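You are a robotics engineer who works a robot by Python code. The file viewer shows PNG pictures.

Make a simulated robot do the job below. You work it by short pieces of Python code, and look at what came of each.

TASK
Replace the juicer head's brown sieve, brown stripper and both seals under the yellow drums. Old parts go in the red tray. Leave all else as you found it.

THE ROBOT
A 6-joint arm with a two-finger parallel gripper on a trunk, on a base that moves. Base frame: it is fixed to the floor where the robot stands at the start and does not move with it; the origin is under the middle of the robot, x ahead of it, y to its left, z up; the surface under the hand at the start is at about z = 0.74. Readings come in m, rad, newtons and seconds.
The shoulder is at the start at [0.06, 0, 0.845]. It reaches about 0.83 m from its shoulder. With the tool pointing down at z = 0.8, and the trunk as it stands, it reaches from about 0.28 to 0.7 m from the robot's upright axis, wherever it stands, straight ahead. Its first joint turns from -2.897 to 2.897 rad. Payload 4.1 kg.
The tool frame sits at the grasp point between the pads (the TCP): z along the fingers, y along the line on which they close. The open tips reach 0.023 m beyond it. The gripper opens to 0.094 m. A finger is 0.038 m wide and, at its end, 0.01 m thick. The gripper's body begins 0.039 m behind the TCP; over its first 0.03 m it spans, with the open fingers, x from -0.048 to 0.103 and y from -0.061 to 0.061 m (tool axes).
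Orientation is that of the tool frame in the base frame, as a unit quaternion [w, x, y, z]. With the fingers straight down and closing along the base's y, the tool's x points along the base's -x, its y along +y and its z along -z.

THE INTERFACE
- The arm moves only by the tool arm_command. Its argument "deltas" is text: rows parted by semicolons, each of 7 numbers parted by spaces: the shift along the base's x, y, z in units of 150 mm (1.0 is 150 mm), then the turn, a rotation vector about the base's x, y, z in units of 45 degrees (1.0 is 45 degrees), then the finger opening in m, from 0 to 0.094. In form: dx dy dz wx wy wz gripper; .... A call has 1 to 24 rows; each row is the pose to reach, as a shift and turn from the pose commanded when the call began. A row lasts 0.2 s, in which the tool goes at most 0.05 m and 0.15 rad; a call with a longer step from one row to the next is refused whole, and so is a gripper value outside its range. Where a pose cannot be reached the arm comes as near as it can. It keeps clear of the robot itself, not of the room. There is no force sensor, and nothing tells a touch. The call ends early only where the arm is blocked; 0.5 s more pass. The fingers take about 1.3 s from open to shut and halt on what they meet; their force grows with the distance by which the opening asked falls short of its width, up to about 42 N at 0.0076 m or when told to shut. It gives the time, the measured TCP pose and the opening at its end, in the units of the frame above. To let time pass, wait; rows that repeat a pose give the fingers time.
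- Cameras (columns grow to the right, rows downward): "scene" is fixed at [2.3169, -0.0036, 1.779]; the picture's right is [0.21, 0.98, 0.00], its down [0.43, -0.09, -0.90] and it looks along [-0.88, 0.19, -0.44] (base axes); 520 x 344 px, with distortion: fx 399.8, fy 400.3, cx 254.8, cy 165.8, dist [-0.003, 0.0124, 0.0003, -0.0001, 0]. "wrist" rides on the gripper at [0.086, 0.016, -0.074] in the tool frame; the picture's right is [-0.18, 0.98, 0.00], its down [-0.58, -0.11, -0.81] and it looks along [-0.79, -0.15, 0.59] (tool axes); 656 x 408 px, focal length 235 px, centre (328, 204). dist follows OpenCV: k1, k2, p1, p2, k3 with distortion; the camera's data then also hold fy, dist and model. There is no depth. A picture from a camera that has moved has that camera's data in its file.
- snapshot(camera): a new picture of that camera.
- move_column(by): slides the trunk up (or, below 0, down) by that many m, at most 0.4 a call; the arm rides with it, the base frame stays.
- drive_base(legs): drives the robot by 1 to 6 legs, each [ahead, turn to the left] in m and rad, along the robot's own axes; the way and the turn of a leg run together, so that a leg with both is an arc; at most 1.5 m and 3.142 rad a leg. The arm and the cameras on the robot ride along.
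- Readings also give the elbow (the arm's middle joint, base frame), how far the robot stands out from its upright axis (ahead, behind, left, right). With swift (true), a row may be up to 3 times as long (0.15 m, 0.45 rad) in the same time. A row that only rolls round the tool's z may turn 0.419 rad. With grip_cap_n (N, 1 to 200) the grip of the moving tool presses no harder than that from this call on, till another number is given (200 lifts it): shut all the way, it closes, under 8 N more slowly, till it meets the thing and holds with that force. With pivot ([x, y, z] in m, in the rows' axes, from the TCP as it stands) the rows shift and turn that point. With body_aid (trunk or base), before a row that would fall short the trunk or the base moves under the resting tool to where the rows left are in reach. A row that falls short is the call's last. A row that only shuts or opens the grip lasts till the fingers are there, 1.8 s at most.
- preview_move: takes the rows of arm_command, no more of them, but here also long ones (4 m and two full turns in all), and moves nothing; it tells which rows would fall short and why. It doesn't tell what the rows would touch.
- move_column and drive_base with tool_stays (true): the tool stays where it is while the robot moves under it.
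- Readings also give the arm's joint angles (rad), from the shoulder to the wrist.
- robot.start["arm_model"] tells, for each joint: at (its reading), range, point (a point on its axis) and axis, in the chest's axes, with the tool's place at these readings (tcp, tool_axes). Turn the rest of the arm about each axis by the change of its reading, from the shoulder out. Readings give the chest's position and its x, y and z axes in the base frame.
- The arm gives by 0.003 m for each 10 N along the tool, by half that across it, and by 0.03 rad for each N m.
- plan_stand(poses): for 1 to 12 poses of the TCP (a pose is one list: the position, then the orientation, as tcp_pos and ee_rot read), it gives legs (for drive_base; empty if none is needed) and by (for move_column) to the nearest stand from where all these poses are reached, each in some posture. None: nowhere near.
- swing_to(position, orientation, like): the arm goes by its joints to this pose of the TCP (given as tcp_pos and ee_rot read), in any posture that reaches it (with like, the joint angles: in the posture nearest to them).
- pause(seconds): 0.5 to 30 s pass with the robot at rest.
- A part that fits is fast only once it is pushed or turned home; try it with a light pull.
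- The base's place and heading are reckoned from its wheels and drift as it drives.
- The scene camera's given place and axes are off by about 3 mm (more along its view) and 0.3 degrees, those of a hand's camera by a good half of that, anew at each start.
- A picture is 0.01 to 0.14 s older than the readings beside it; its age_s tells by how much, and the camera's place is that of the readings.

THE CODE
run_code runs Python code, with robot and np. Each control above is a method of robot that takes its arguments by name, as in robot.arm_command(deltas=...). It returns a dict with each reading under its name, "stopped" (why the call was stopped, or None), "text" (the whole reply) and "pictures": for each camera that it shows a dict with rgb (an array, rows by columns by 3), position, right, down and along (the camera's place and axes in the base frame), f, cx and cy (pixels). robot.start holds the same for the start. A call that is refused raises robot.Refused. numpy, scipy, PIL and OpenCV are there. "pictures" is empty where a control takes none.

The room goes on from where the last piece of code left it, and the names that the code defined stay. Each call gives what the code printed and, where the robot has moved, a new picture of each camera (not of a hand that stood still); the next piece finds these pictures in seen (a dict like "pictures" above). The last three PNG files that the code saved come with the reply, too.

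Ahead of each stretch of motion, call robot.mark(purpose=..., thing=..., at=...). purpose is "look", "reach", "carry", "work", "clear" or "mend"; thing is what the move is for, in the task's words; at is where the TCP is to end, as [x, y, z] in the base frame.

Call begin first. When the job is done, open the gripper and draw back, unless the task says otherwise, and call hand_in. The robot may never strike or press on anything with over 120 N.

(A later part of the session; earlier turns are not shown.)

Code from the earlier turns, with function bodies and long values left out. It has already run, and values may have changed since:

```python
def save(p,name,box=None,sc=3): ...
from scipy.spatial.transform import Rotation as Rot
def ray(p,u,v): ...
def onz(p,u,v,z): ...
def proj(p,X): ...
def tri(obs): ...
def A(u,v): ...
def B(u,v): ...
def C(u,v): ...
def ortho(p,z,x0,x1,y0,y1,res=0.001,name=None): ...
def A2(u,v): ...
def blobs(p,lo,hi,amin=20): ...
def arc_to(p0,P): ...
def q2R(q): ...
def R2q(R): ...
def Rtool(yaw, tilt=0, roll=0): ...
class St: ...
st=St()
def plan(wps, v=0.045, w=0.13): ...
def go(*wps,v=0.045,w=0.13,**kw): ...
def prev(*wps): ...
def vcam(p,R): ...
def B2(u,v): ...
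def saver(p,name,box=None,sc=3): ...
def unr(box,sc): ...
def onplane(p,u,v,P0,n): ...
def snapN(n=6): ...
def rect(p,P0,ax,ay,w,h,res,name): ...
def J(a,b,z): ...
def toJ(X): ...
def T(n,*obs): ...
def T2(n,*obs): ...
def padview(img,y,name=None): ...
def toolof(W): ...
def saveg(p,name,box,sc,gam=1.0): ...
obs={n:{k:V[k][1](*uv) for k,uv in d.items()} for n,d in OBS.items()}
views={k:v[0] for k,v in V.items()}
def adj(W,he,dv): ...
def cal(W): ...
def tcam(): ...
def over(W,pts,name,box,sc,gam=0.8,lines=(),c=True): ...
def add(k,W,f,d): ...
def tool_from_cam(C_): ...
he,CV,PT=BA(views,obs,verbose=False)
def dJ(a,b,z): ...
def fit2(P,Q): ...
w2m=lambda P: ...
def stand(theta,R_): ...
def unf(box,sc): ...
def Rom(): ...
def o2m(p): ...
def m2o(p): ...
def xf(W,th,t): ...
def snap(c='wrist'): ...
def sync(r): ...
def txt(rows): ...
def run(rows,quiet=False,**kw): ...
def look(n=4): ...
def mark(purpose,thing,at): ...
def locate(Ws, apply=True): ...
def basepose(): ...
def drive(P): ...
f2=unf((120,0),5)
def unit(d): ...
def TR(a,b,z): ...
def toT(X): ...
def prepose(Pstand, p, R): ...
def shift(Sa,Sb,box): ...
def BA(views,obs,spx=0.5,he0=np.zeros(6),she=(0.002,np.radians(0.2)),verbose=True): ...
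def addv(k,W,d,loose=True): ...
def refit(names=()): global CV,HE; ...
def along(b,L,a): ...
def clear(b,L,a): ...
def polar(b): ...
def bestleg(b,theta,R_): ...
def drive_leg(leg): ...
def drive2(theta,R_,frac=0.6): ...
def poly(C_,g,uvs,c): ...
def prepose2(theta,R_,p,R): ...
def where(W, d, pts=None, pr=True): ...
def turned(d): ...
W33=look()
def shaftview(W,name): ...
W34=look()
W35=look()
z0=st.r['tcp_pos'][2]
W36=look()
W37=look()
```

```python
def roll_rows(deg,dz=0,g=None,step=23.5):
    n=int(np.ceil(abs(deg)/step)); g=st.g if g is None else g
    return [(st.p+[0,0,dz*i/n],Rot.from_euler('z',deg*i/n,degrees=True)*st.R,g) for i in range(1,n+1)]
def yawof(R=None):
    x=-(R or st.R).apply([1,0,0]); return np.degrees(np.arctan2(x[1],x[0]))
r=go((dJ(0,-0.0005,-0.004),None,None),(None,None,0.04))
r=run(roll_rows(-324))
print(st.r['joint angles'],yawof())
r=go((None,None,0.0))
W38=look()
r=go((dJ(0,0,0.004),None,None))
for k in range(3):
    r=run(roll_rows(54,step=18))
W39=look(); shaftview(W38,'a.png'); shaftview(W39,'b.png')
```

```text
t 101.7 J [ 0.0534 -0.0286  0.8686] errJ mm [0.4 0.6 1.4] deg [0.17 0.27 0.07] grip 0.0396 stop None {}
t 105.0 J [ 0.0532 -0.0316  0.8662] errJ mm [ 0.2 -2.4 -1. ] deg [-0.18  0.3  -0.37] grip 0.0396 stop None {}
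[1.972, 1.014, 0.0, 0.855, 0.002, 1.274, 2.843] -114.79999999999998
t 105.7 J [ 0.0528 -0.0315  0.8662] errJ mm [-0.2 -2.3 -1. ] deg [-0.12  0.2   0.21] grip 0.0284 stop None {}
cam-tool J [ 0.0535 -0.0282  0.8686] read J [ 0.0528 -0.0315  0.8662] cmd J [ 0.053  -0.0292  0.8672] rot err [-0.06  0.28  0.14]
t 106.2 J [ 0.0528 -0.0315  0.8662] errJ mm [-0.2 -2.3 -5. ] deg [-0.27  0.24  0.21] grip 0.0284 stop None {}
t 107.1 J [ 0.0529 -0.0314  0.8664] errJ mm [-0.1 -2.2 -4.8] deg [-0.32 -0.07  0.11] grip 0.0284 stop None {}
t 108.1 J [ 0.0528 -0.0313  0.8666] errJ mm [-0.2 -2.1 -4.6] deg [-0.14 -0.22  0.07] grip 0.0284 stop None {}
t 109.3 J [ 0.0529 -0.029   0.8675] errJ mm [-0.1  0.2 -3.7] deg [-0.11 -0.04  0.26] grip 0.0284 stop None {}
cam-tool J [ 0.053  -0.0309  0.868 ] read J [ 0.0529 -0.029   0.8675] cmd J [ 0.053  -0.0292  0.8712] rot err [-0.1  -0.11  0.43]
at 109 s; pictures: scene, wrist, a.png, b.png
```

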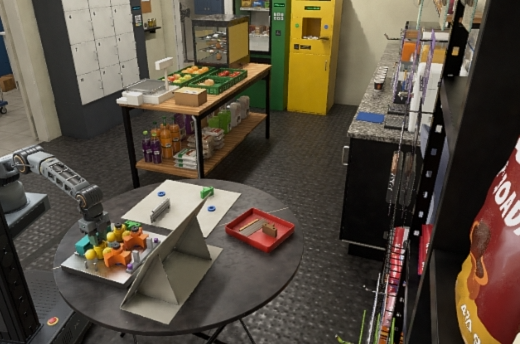

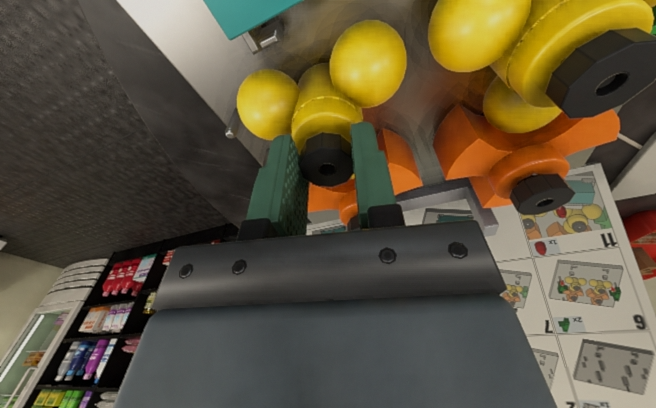

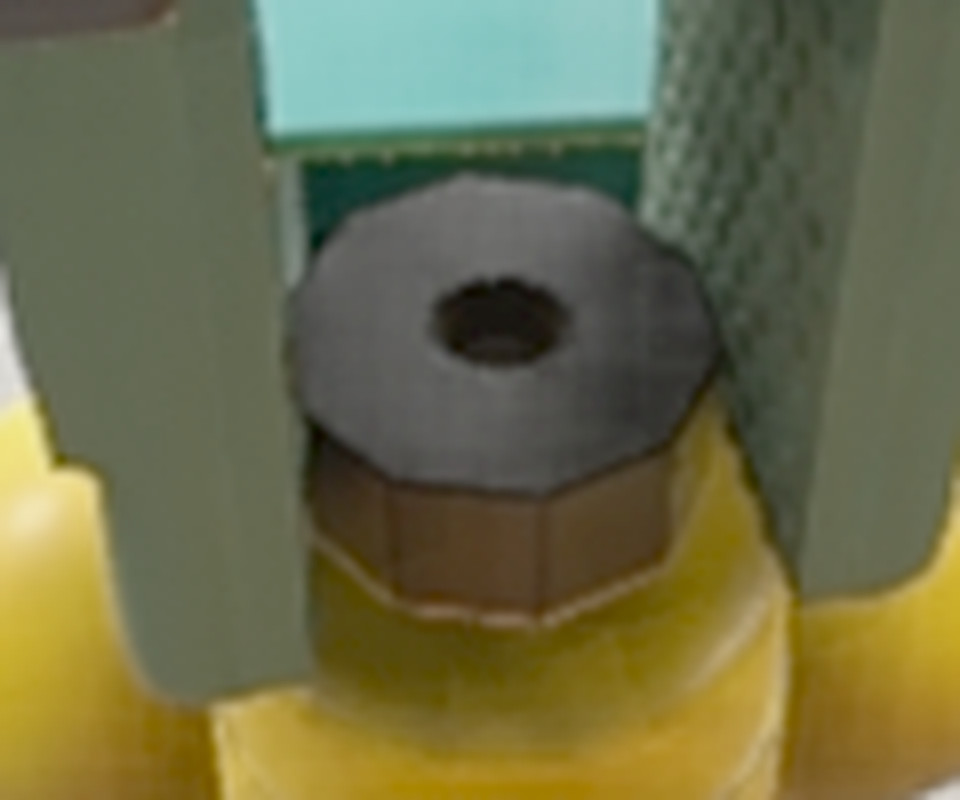

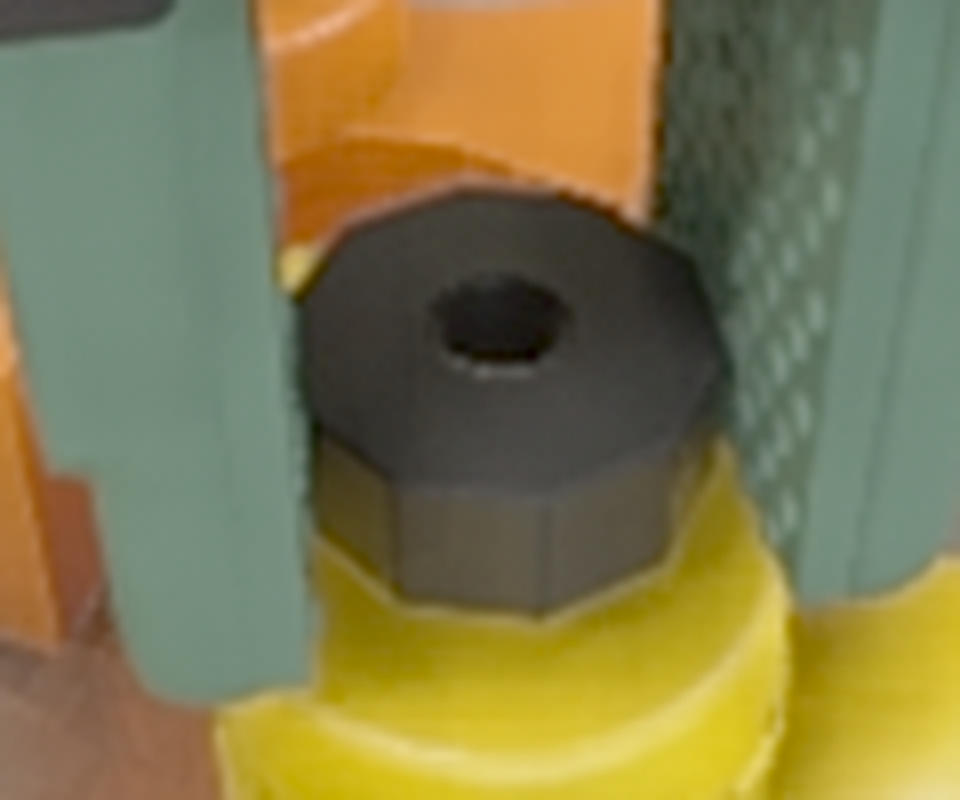

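```python
TURN=312
for k in range(3):
    r=run(roll_rows(54,dz=0.0002,step=18)); TURN+=54
    if o2m(r['tcp_pos'])[2]-st.p[2]>-0.0018: break
W40=look(); shaftview(W40,'a.png'); print(TURN)
```

```text
t 110.3 J [ 0.0527 -0.0291  0.8677] errJ mm [-0.2  0.1 -3.7] deg [ 0.09 -0.08  0.35] grip 0.0284 stop None {}
t 111.3 J [ 0.0528 -0.0292  0.8679] errJ mm [-0.2 -0.  -3.7] deg [-0.  -0.   0.2] grip 0.0284 stop None {}
t 112.3 J [ 0.0545 -0.0304  0.8694] errJ mm [ 1.5 -1.2 -2.4] deg [-0.21  0.42  0.18] grip 0.0284 stop None {}
cam-tool J [ 0.0541 -0.0281  0.8684] read J [ 0.0545 -0.0304  0.8694] cmd J [ 0.053  -0.0292  0.8718] rot err [-0.15  0.36  0.12]
474
at 112 s; pictures: scene, wrist, a.png
```

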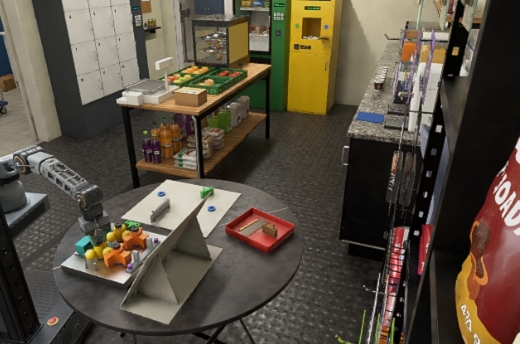

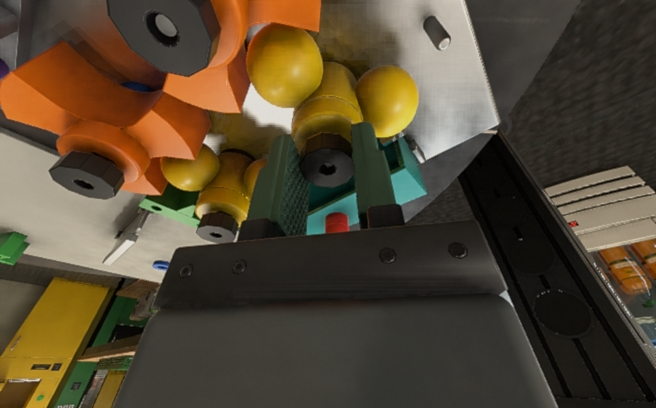

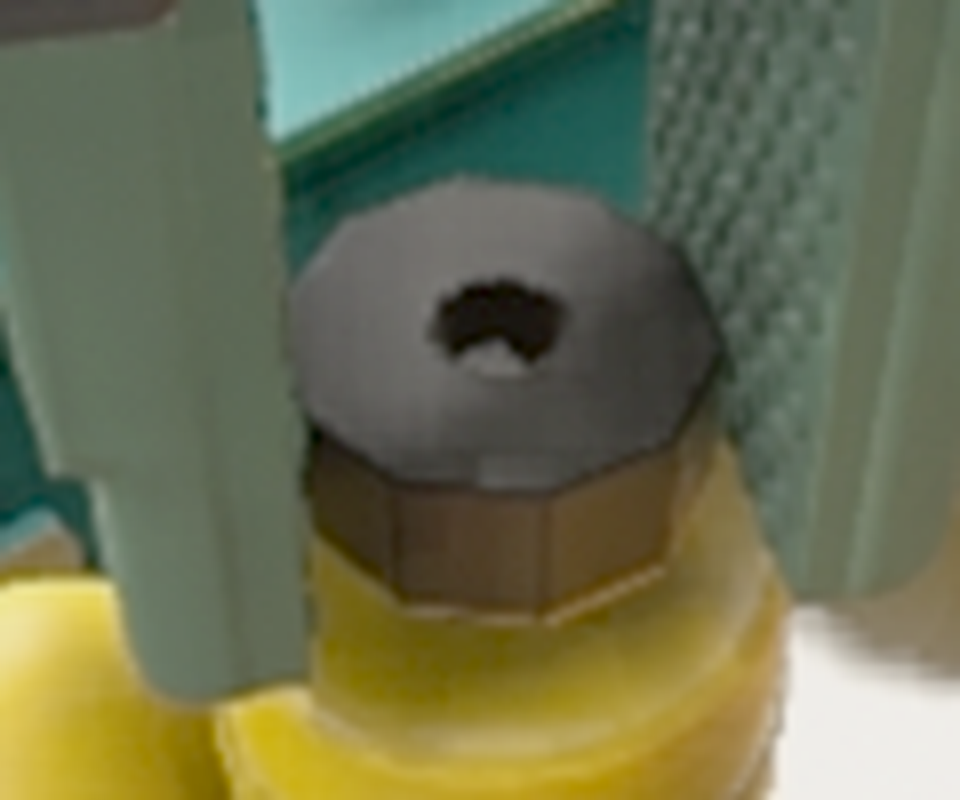

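```python
z0=st.r['tcp_pos'][2]
r=go((dJ(0,0,0.004),None,None))
print(r['tcp_pos'][2]-z0)
```

```text
t 112.6 J [ 0.0545 -0.0304  0.8694] errJ mm [ 1.5 -1.2 -6.4] deg [-0.32  0.4   0.18] grip 0.0284 stop None {}
0.0
at 113 s; pictures: scene, wrist
```

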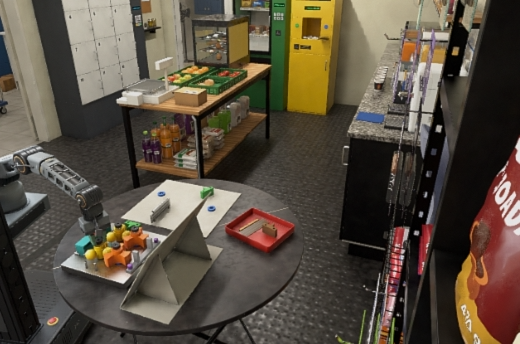

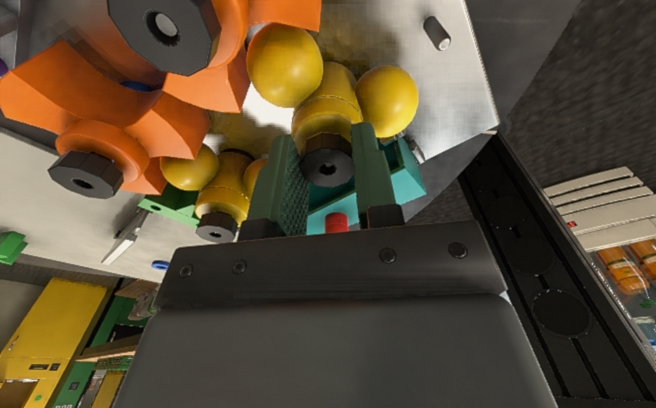

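```python
def zact(): return (o2m(st.r['tcp_pos'])[2]+toolof(snap())[0][2])/2
def rewind(deg,z):
    p=st.p.copy(); p[2]=z
    go((p,None,None),(None,None,0.038),quiet=True)
    run(roll_rows(deg),quiet=True)
    return go((None,None,0.0))
def unscrew(chunks,pull=0.005):
    global TURN
    za=zact(); p=st.p.copy(); p[2]=za+pull; first=True
    for c in chunks:
        if first:
            rows=[(p,R_,g_) for _,R_,g_ in roll_rows(c,step=22)]; first=False
        else: rows=roll_rows(c,dz=c/360*0.00125,step=22)
        r=run(rows); TURN+=c; e=zact()-st.p[2]; print('  turned',TURN,'lag mm',round(e*1000,1))
        if e>-0.0022: return True
    return False
rewind(-324,0.8685)
free=unscrew([66,66,66,63,63]); print(free,yawof())
W41=look(); shaftview(W41,'a.png')
```

```text
t 117.8 J [ 0.0542 -0.0307  0.8687] errJ mm [ 1.2 -1.5  0.2] deg [-0.33  0.34 -0.11] grip 0.0269 stop None {}
Traceback (most recent call last):
  File "code58", line 19, in <module>
    free=unscrew([66,66,66,63,63]); print(free,yawof())
  File "code58", line 15, in unscrew
    r=run(rows); TURN+=c; e=zact()-st.p[2]; print('  turned',TURN,'lag mm',round(e*1000,1))
  File "code30", line 24, in run
    r=robot.arm_command(deltas=txt(ch),**kw)
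Refused: row 1 steps farther than a row can; nothing moved
at 118 s; pictures: scene, wrist
```

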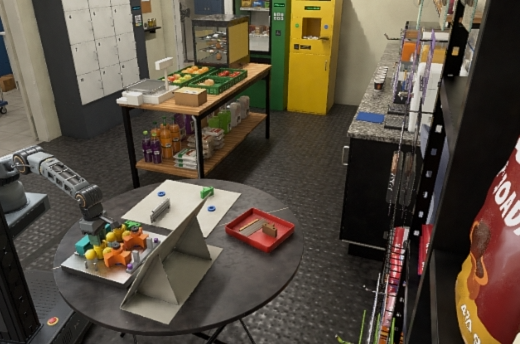

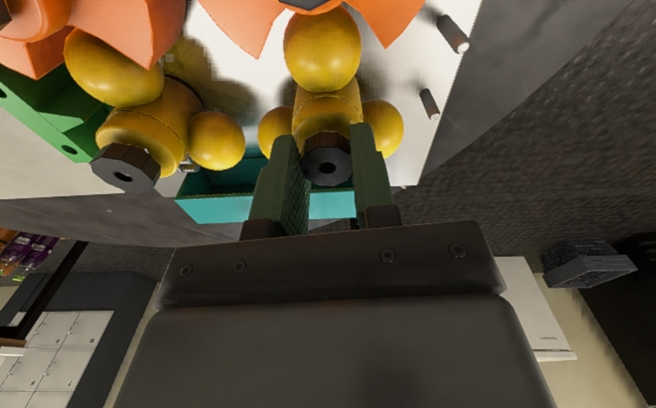

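```python
def unscrew(chunks,pull=0.005):
    global TURN
    za=zact(); p=st.p.copy(); p[2]=za+pull; first=True
    for c in chunks:
        if first:
            rows=[(p,st.R,st.g)]+[(p,R_,g_) for _,R_,g_ in roll_rows(c,step=22)]; first=False
        else: rows=roll_rows(c,dz=c/360*0.00125,step=22)
        r=run(rows); TURN+=c; e=zact()-st.p[2]; print('  turned',TURN,'lag mm',round(e*1000,1))
        if e>-0.0022: return True
    return False
free=unscrew([66,66,66,63,63]); print(free,yawof())
W41=look(); shaftview(W41,'a.png')
```

```text
t 119.0 J [ 0.0542 -0.0306  0.869 ] errJ mm [ 1.2 -1.4 -4.9] deg [-0.41 -0.05 -0.1 ] grip 0.0264 stop None {}
  turned 540 lag mm -4.0
t 120.0 J [ 0.0539 -0.0292  0.8706] errJ mm [ 0.9 -0.  -3.5] deg [-0.1  -0.13  0.25] grip 0.0264 stop None {}
  turned 606 lag mm -3.7
t 121.0 J [ 0.0537 -0.0292  0.8708] errJ mm [ 0.7 -0.  -3.6] deg [-0.1  -0.23  0.23] grip 0.0264 stop None {}
  turned 672 lag mm -3.3
t 122.1 J [ 0.0536 -0.0293  0.8711] errJ mm [ 0.7 -0.1 -3.5] deg [0.04 0.11 0.28] grip 0.0264 stop None {}
  turned 735 lag mm -3.5
t 123.0 J [ 0.0533 -0.0289  0.8714] errJ mm [ 0.4  0.3 -3.4] deg [-0.27  0.17  0.07] grip 0.0264 stop None {}
  turned 798 lag mm -3.3
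False -150.79999999999998
cam-tool J [ 0.0535 -0.0302  0.8715] read J [ 0.0533 -0.0289  0.8714] cmd J [ 0.053  -0.0292  0.8748] rot err [-0.2   0.21 -0.04]
at 123 s; pictures: scene, wrist, a.png
```

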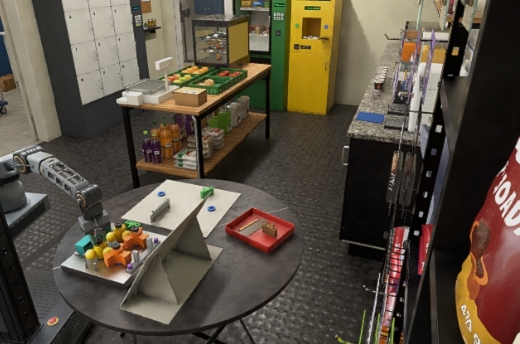

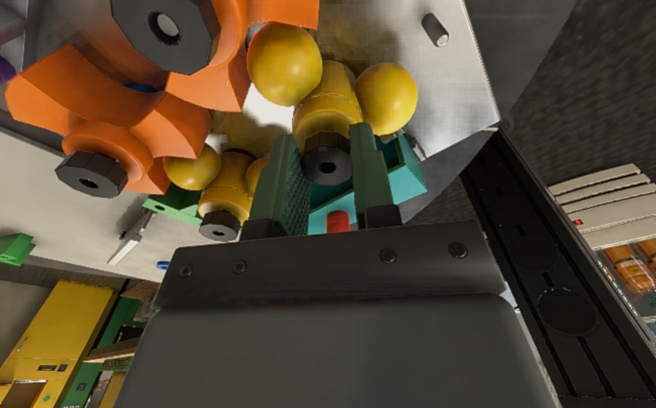

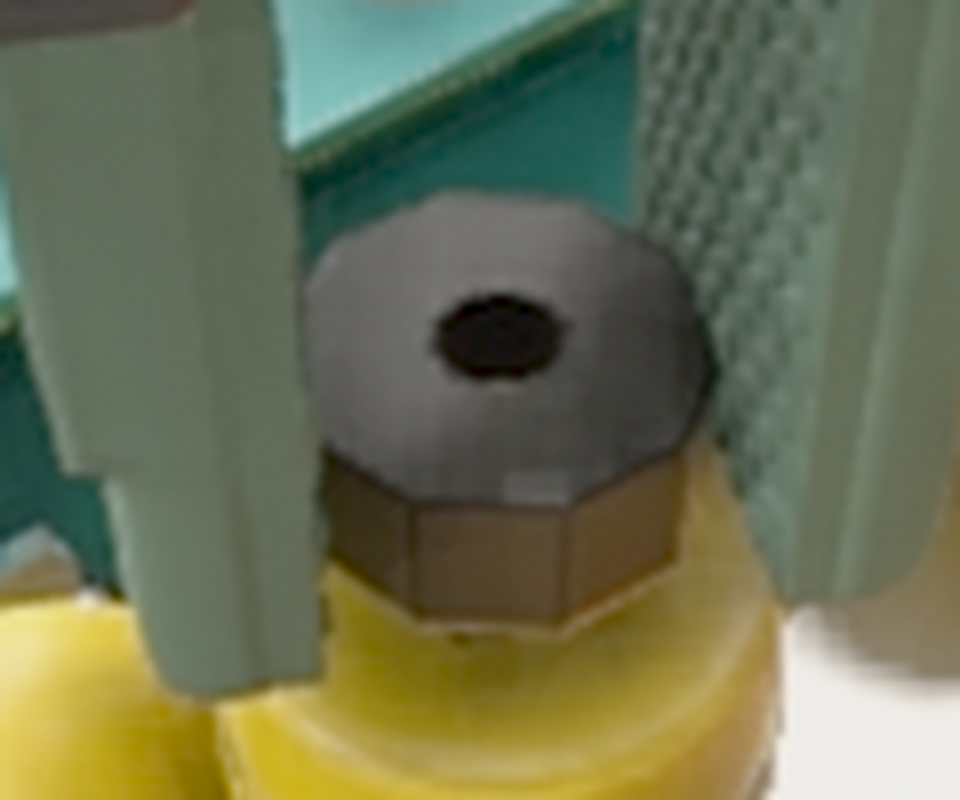

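```python
z0=st.r['tcp_pos'][2]
r=go((dJ(0,0,0.003),None,None)); print(r['tcp_pos'][2]-z0)
if r['tcp_pos'][2]-z0<0.0012:
    rewind(-324,0.8705)
    free=unscrew([108,108,108],0.006); print(free,yawof())
W42=look(); shaftview(W42,'a.png')
```

```text
t 123.4 J [ 0.0534 -0.0289  0.8714] errJ mm [ 0.4  0.3 -6.4] deg [-0.44  0.37  0.07] grip 0.0264 stop None {}
0.0
t 128.7 J [ 0.0529 -0.0292  0.8713] errJ mm [-0.1 -0.   0.8] deg [-0.27  0.24 -0.11] grip 0.0282 stop None {}
t 130.3 J [ 0.0529 -0.03    0.8726] errJ mm [-0.1 -0.9 -5.7] deg [-0.33  0.15  0.07] grip 0.0268 stop None {}
  turned 906 lag mm -5.2
t 131.7 J [ 0.0535 -0.0303  0.8731] errJ mm [ 0.6 -1.1 -5.6] deg [-0.09  0.08 -0.06] grip 0.0268 stop None {}
  turned 1014 lag mm -5.2
t 133.3 J [ 0.0553 -0.0295  0.8804] errJ mm [ 2.3 -0.3  1.3] deg [-0.   -0.    0.18] grip 0.0268 stop None {}
  turned 1122 lag mm 0.8
True -150.79999999999998
cam-tool J [ 0.0538 -0.0295  0.8794] read J [ 0.0553 -0.0295  0.8804] cmd J [ 0.053  -0.0292  0.8791] rot err [ 0.02 -0.09  0.03]
at 133 s; pictures: scene, wrist, a.png
```

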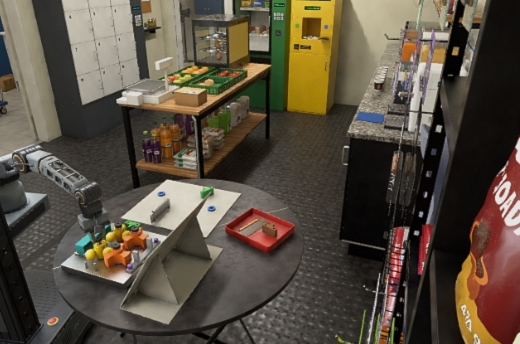

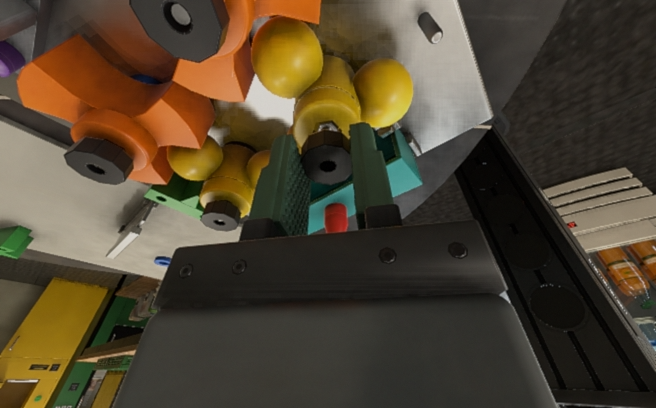

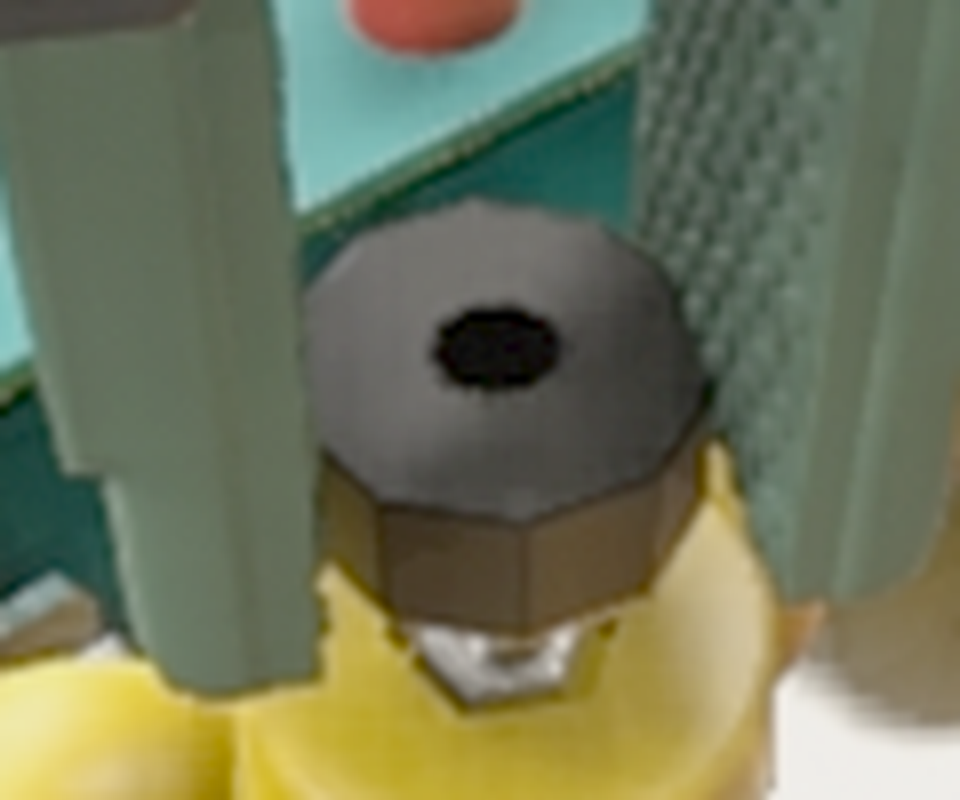

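```python
sv=unr((270,110,390,210),8)
def on_axis(uv,xy=(0,0)):
    o,d=ray(tcam(),*uv); t=((np.array(xy)-o[:2])@d[:2])/(d[:2]@d[:2]); return o+t*d
kt=on_axis(sv(497,347)); v1=onz(tcam(),*sv(527,522),kt[2]); v2=on_axis(sv(527,635),v1[:2]); print(kt,v1,v2)
KB=v2[2]
KP=np.array([0.53,-0.135,0.7475]); 
mark('carry','black knob of the right yellow drum',KP+[0,0,KB])
r=go((dJ(0,0,0.018),None,None,0.012))
W43=look()
over(W43,[],'a.png',(250,60,410,210),7,gam=0.7)
p1=st.p+[0,0,0.02]; pk=KP+[0,0,KB]
r=go((p1,None,None),(J(-0.22,-0.08,0.915),Rtool(165),None),(pk+[0,0,0.05],Rtool(137),None),v=0.048,w=0.145)
W44=look()
over(W44,[KP]+[PT[k] for k in ('seal1','matA','matD','nsL','nsR','nsFL','nsBR','seal2')],'b.png',(0,0,656,260),2.7)
```

```text
[-0.      0.0001  0.0162] [0.0148 0.0011 0.0162] [0.0148 0.001  0.0272]
t 134.1 J [ 0.0545 -0.0291  0.8989] errJ mm [1.6 0.1 1.8] deg [-0.   -0.   -0.04] grip 0.0268 stop None {}
cam-tool J [ 0.0541 -0.0281  0.8998] read J [ 0.0545 -0.0291  0.8989] cmd J [ 0.053  -0.0292  0.8971] rot err [ 0.09 -0.04 -0.06]
t 137.0 J [-0.3863 -0.1299  0.8284] errJ mm [ 0.9 -0.7  3.7] deg [ 0.24  0.27 -0.13] grip 0.0268 stop None {}
cam-tool J [-0.3864 -0.1297  0.8287] read J [-0.3863 -0.1299  0.8284] cmd J [-0.3873 -0.1292  0.8247] rot err [ 0.25  0.15 -0.04]
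at 137 s; pictures: scene, wrist, a.png, b.png
```

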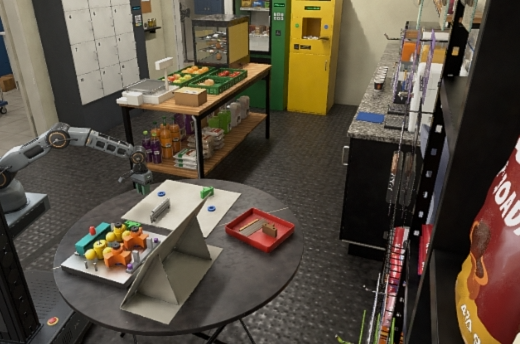

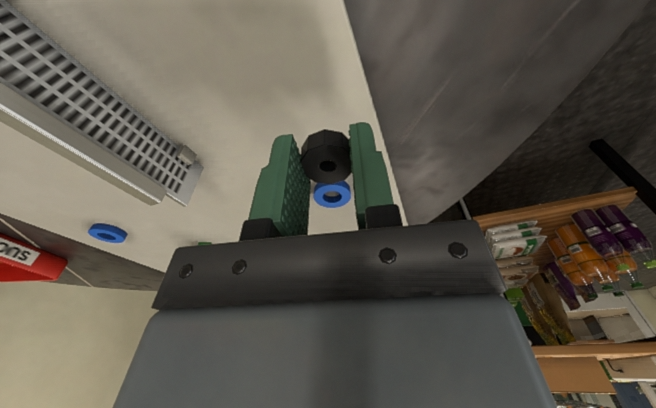

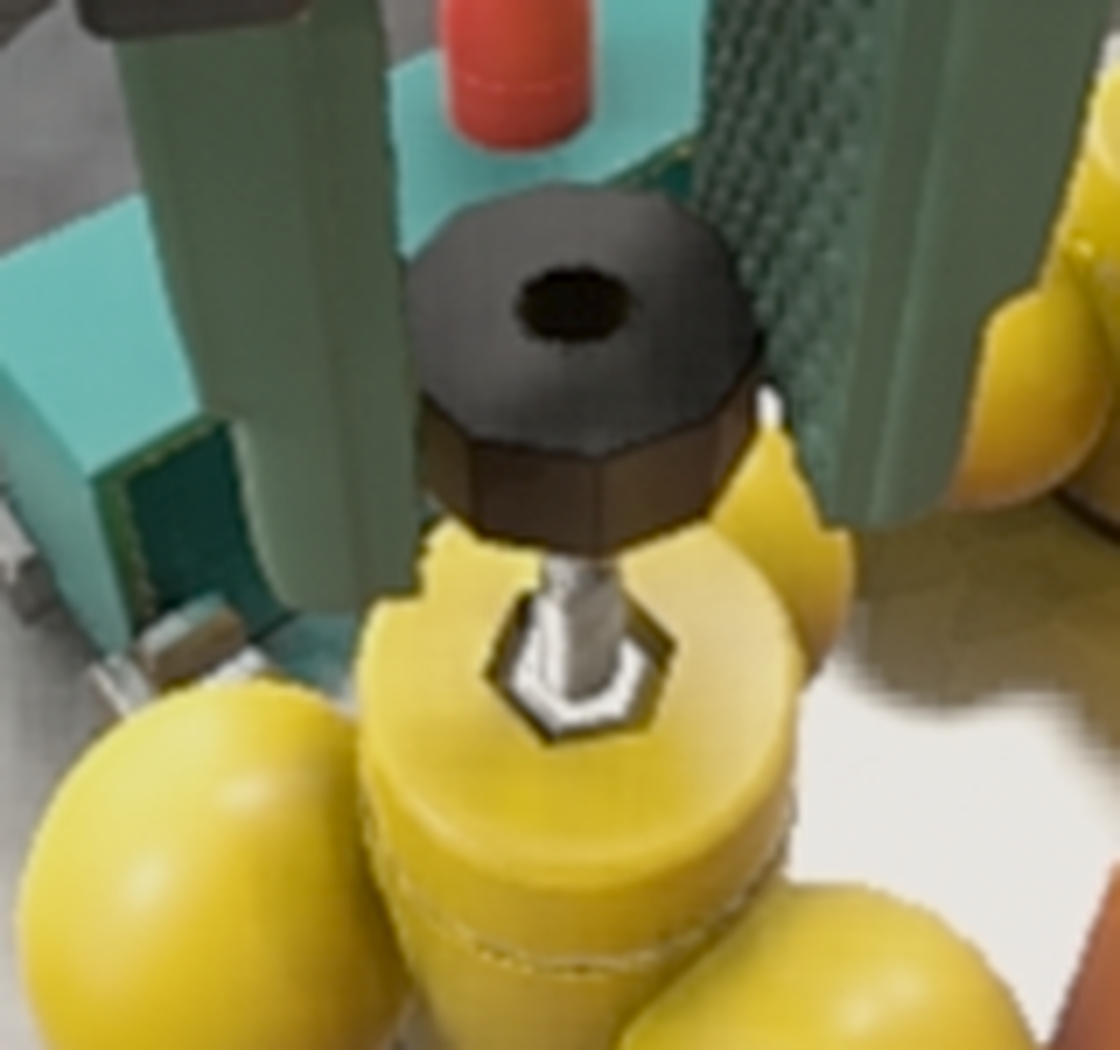

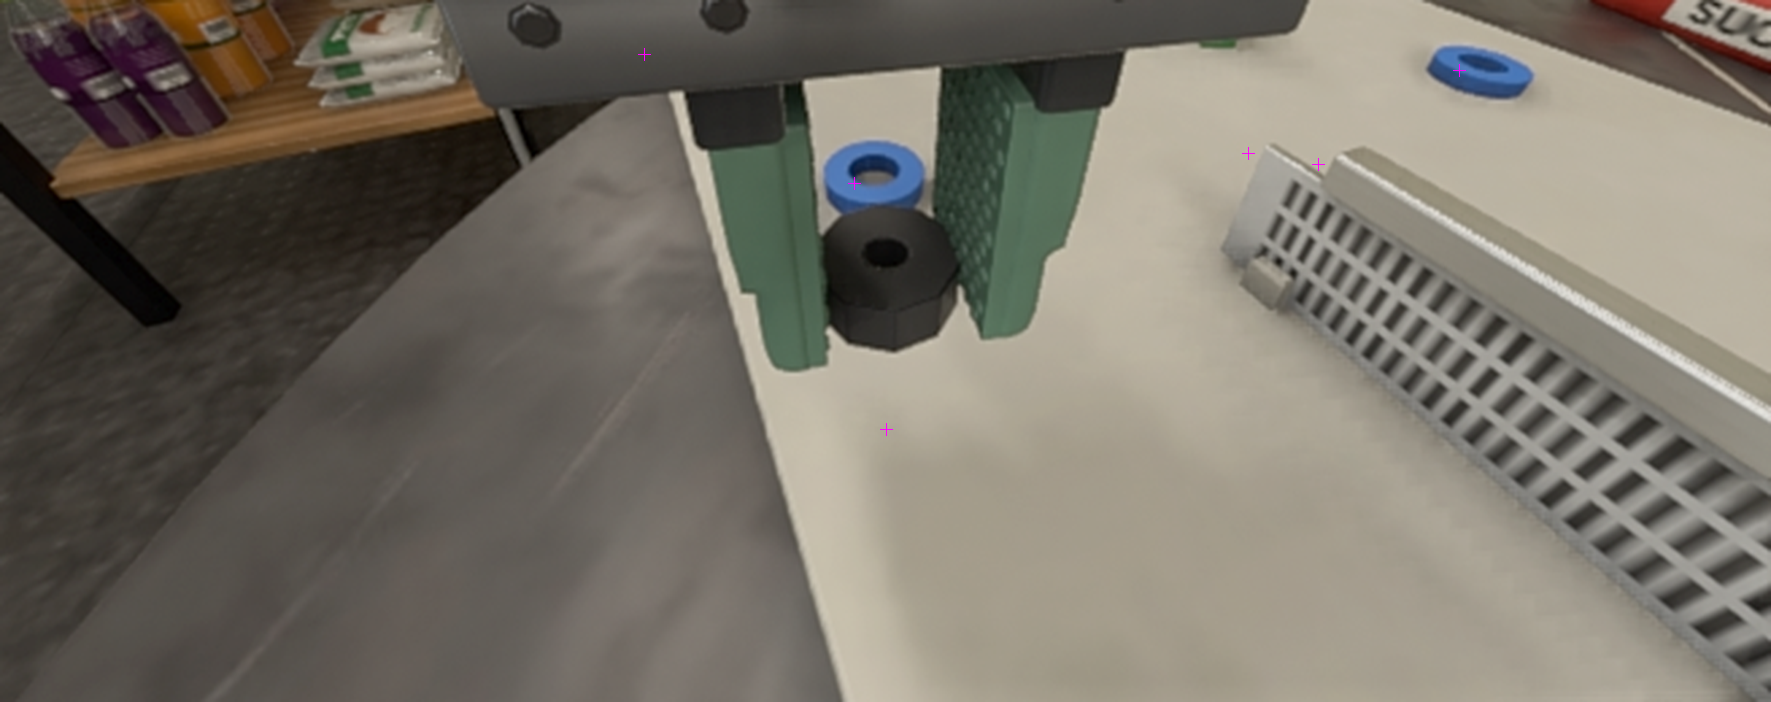

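```python
f=unr((0,0,656,260),2.7)
d44=dict(nsL=f(1270,146),nsFL=f(1337,159),nsBL=f(1362,148),seal1=f(874,169),seal2=f(1481,64))
PT['seal1'][2]=0.754; 
r=go((KP+[0,0,KB+0.01],None,None,0.025),(KP+[0,0,KB-0.0015],None,None,0.008))
W45=look()
mark('clear','black knob of the right yellow drum',st.p+[0,0,0.05])
r=go((None,None,0.045))
W46=look()
r=go((dJ(0,0,0.06),None,0.056,0.03))
W47=look()
over(W45,[],'a.png',(250,60,410,210),4,gam=0.7); over(W46,[],'b.png',(250,60,410,210),4,gam=0.7);over(W47,[KP],'c.png',(0,0,656,260),2.7)
```

```text
t 137.9 J [-0.3875 -0.1305  0.7809] errJ mm [-0.2 -1.3  7.7] deg [ 0.56  0.13 -0.02] grip 0.0268 stop None {}
cam-tool J [-0.3864 -0.1314  0.7826] read J [-0.3875 -0.1305  0.7809] cmd J [-0.3873 -0.1292  0.7732] rot err [0.5  0.21 0.07]
t 138.7 J [-0.3871 -0.1312  0.7743] errJ mm [ 0.1 -2.   1.1] deg [-0.01  0.26  0.02] grip 0.0449 stop None {}
cam-tool J [-0.3857 -0.1303  0.7744] read J [-0.3871 -0.1312  0.7743] cmd J [-0.3873 -0.1292  0.7732] rot err [-0.08  0.22  0.  ]
t 139.7 J [-0.3841 -0.13    0.8366] errJ mm [ 3.1 -0.8  3.4] deg [-0.01  0.26  0.02] grip 0.0557 stop None {}
cam-tool J [-0.3834 -0.1302  0.8376] read J [-0.3841 -0.13    0.8366] cmd J [-0.3873 -0.1292  0.8332] rot err [-0.04  0.24 -0.02]
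at 140 s; pictures: scene, wrist, a.png, b.png, c.png
```

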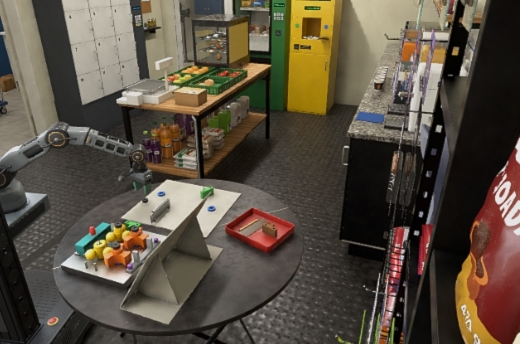

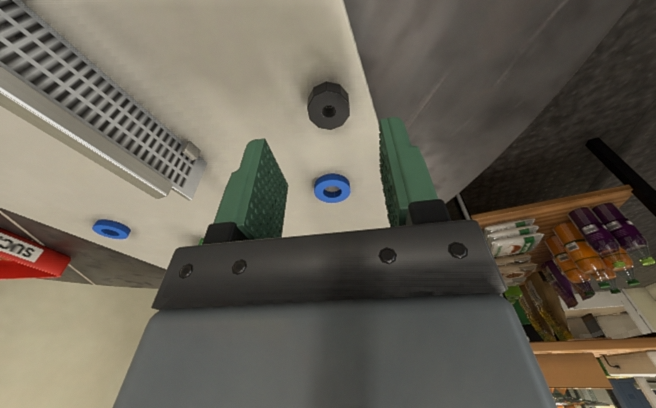

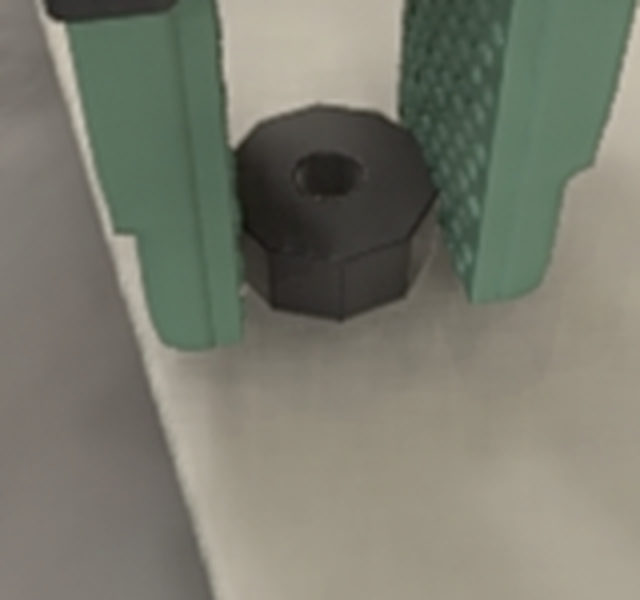

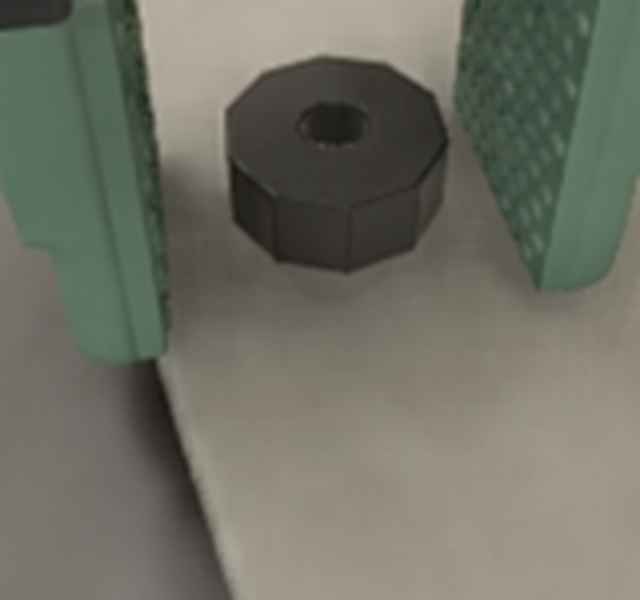

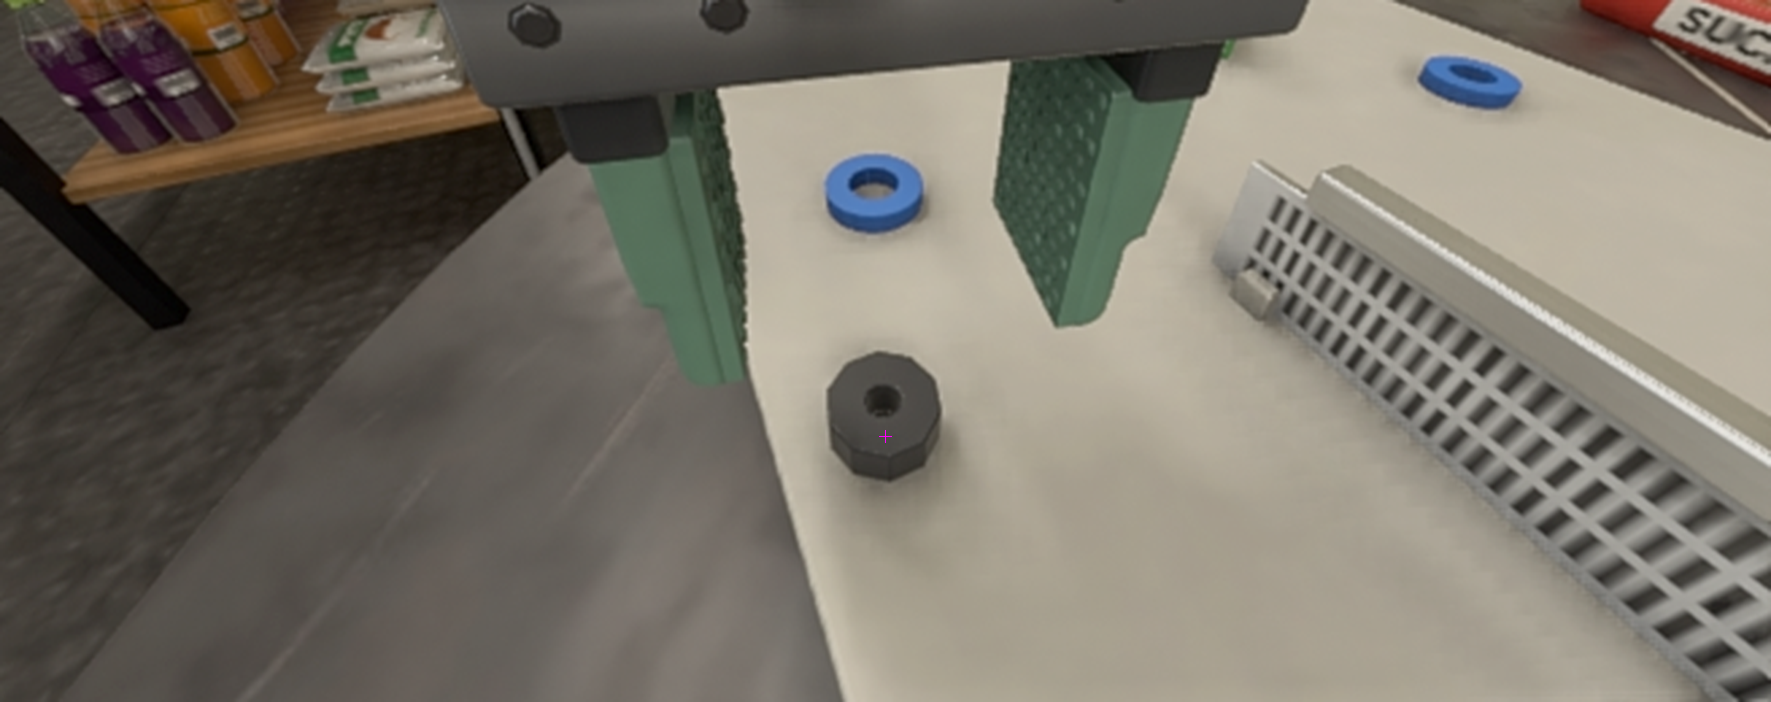

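```python
over(W43,list(PT.values()),'a.png',(0,0,520,260),3.4)
over(W35,list(PT.values()),'b.png',(40,0,560,260),3.4)
```

```text
at 140 s; pictures: a.png, b.png
```

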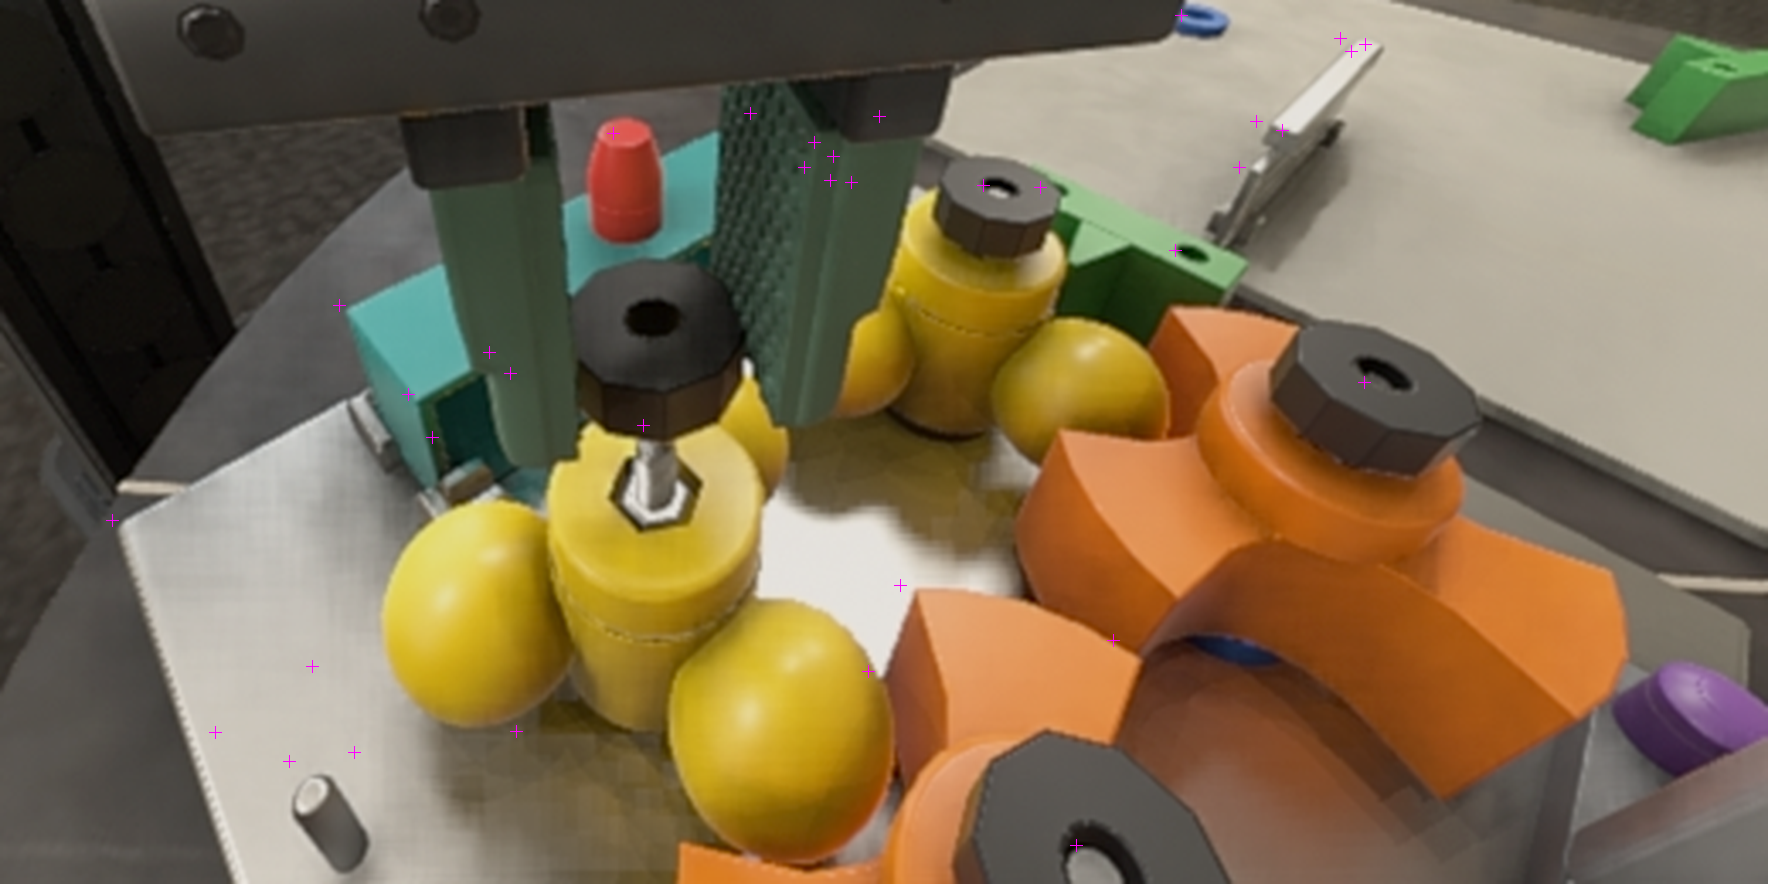

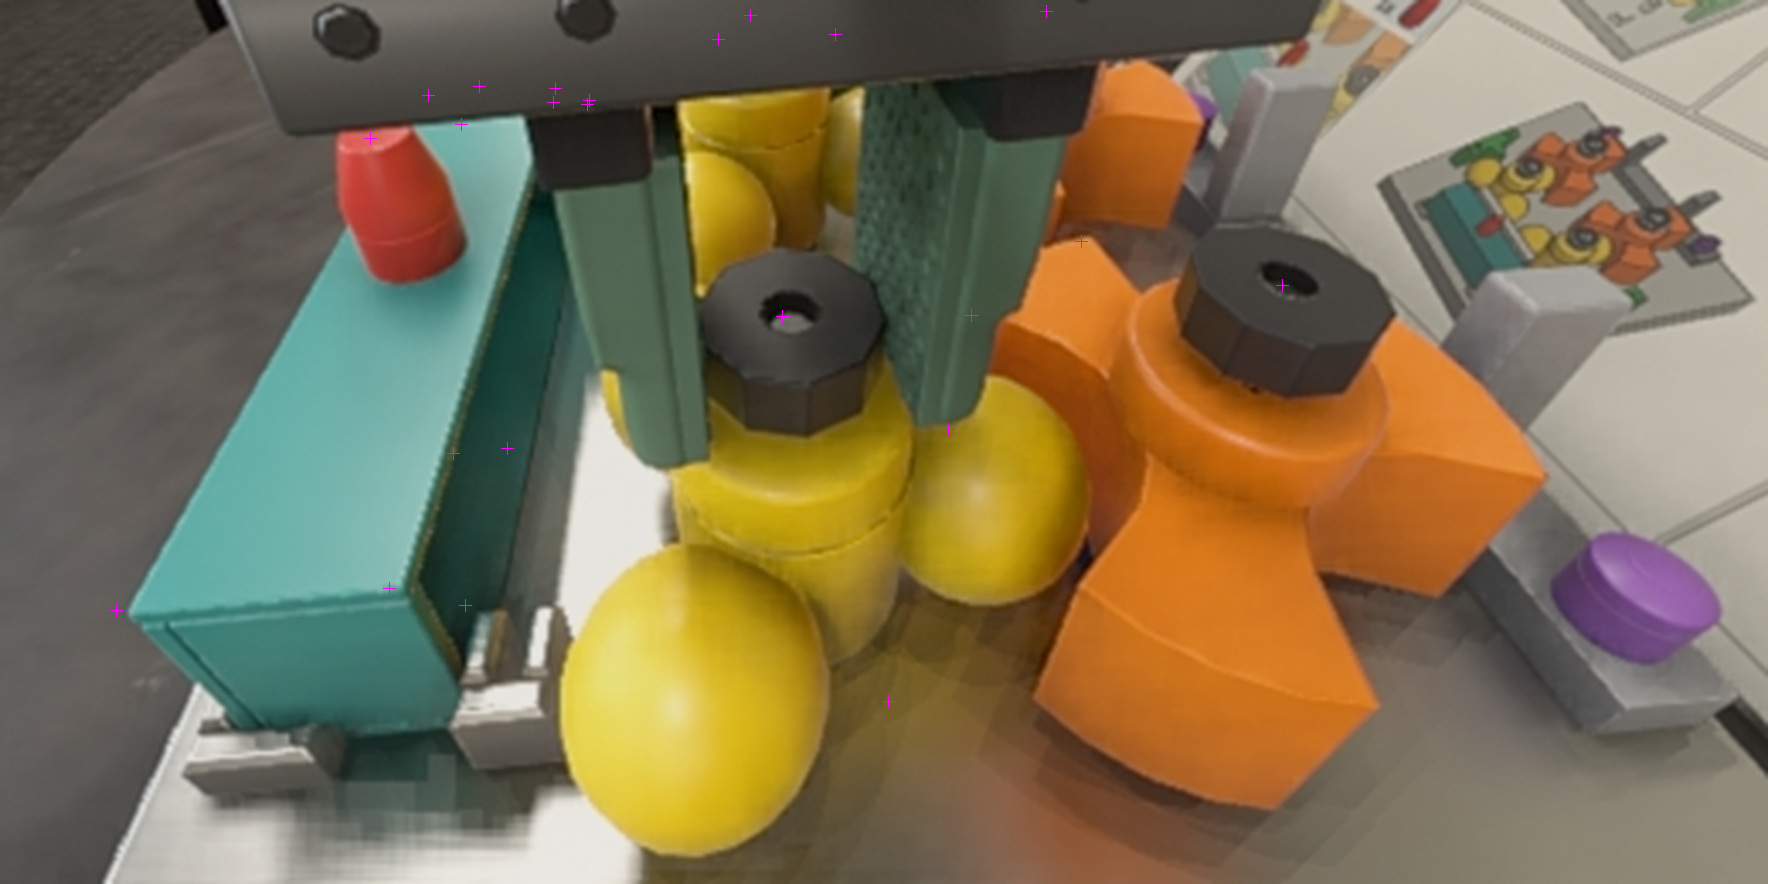

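```python
g43=unr((0,0,520,260),3.4); g35=unr((40,0,560,260),3.4); h43=unr((250,60,410,210),7); f=unr((0,0,656,260),2.7)
d43=dict(nutYL=g43(998,187),nutOL=g43(1385,374),gfar=g43(1190,253),trFR=g43(347,313),trBR=g43(421,399),plFR=g43(121,526),otip2=g43(1143,658),otip=g43(917,591),pinF=g43(312,796),nsBR=g43(1297,133),nsFR=g43(1269,126),nsBL=g43(1384,46),nsR=g43(1254,171),seal1=g43(1196,15))
d35=dict(nutYR=g35(790,312),nutOR=g35(1288,279),trFR=g35(128,611),trBR=g35(408,589),otip2=g35(1090,238))
d47=dict(nsL=f(1257,163),nsFL=f(1322,177),nsBL=f(1347,166),seal1=f(874,181),seal2=f(1471,74),knobR=f(882,400))
del d44['seal2'],d47['seal2']
addv('43',W43,d43); addv('35',W35,d35); addv('44',W44,d44); addv('47',W47,d47)
obs['seal1']['14']=f2(705,656)
refit(['nutYR','nutYL','nutOR','nutOL','pinF','pinN','trFR','trBR','plFR','seal1','nsL','nsR','nsFL','nsBL','nsFR','nsBR'])
def reframe(keys):
    P=[(toolof(views[k])[0]+views[k]['tcp'])/2 for k in keys]; Q=[tool_from_cam(CV[k])[0] for k in keys]
    th,Rm,t,res_=fit2(P,Q); print('reframe deg',np.degrees(th).round(2),'at tool',((Rm@st.p[:2]+t-st.p[:2])*1000).round(1),(res_*1000).round(1).tolist())
    R=Rot.from_rotvec([0,0,th]); t=np.r_[t,0]
    st.th+=th; st.t=R.apply(st.t)+t; st.p=R.apply(st.p)+t; st.R=R*st.R
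    for k in keys: W=views[k]; W.update(xf(W,th,t)); W['tcp']=R.apply(W['tcp'])+t
reframe(['29','30','35','43','44','47'])
```

```text
rms px 0.45 he [ 1.6  1.4 -0.3] [-0.03 -0.16  0.14]
43 [-1.3 -2.4 -0.4] [-0.05  0.06  0.2 ]
35 [-0.4 -0.9  0.1] [-0.02 -0.   -0.36]
44 [-2.1 -2.6 -0.2] [-0.01 -0.    0.23]
47 [-3.1 -1.9 -0.9] [-0.02 -0.01  0.3 ]
[(('nutOL', '2'), [-0.6, 2.1]), (('otip', '3'), [-1.3, 0.4]), (('bNI', '6'), [-1.3, 0.5]), (('railBR', '7'), [-1.5, 0.1]), (('railFR', '8'), [1.3, 0.3]), (('gfar', '29'), [-0.0, 1.8]), (('pinF', '29'), [-3.8, 0.8])]
nutYR [ 0.0533 -0.0312  0.8538]
nutYL [-0.0622 -0.0298  0.8535]
nutOR [0.0541 0.0496 0.854 ]
nutOL [-0.0617  0.0514  0.8534]
pinF [ 0.1229 -0.0258  0.8387]
pinN [ 0.1255 -0.0414  0.8019]
trFR [ 0.0742 -0.1309  0.8235]
trBR [ 0.0743 -0.0919  0.8231]
plFR [ 0.1421 -0.1484  0.7741]
seal1 [-0.4797 -0.0981  0.7574]
nsL [-0.4015 -0.0019  0.7918]
nsR [-0.2406 -0.0029  0.7916]
nsFL [-0.3805 -0.0071  0.803 ]
nsBL [-0.381   0.0031  0.8034]
nsFR [-0.2616 -0.0079  0.8025]
nsBR [-0.2614  0.0018  0.8028]
reframe deg 0.19 at tool [-1.7 -2.6] [[-0.4, 0.1], [-0.5, 0.1], [-0.5, -0.3], [-0.1, 0.7], [0.4, -0.1], [1.1, -0.5]]
at 140 s; pictures: none, as the robot has not moved
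```

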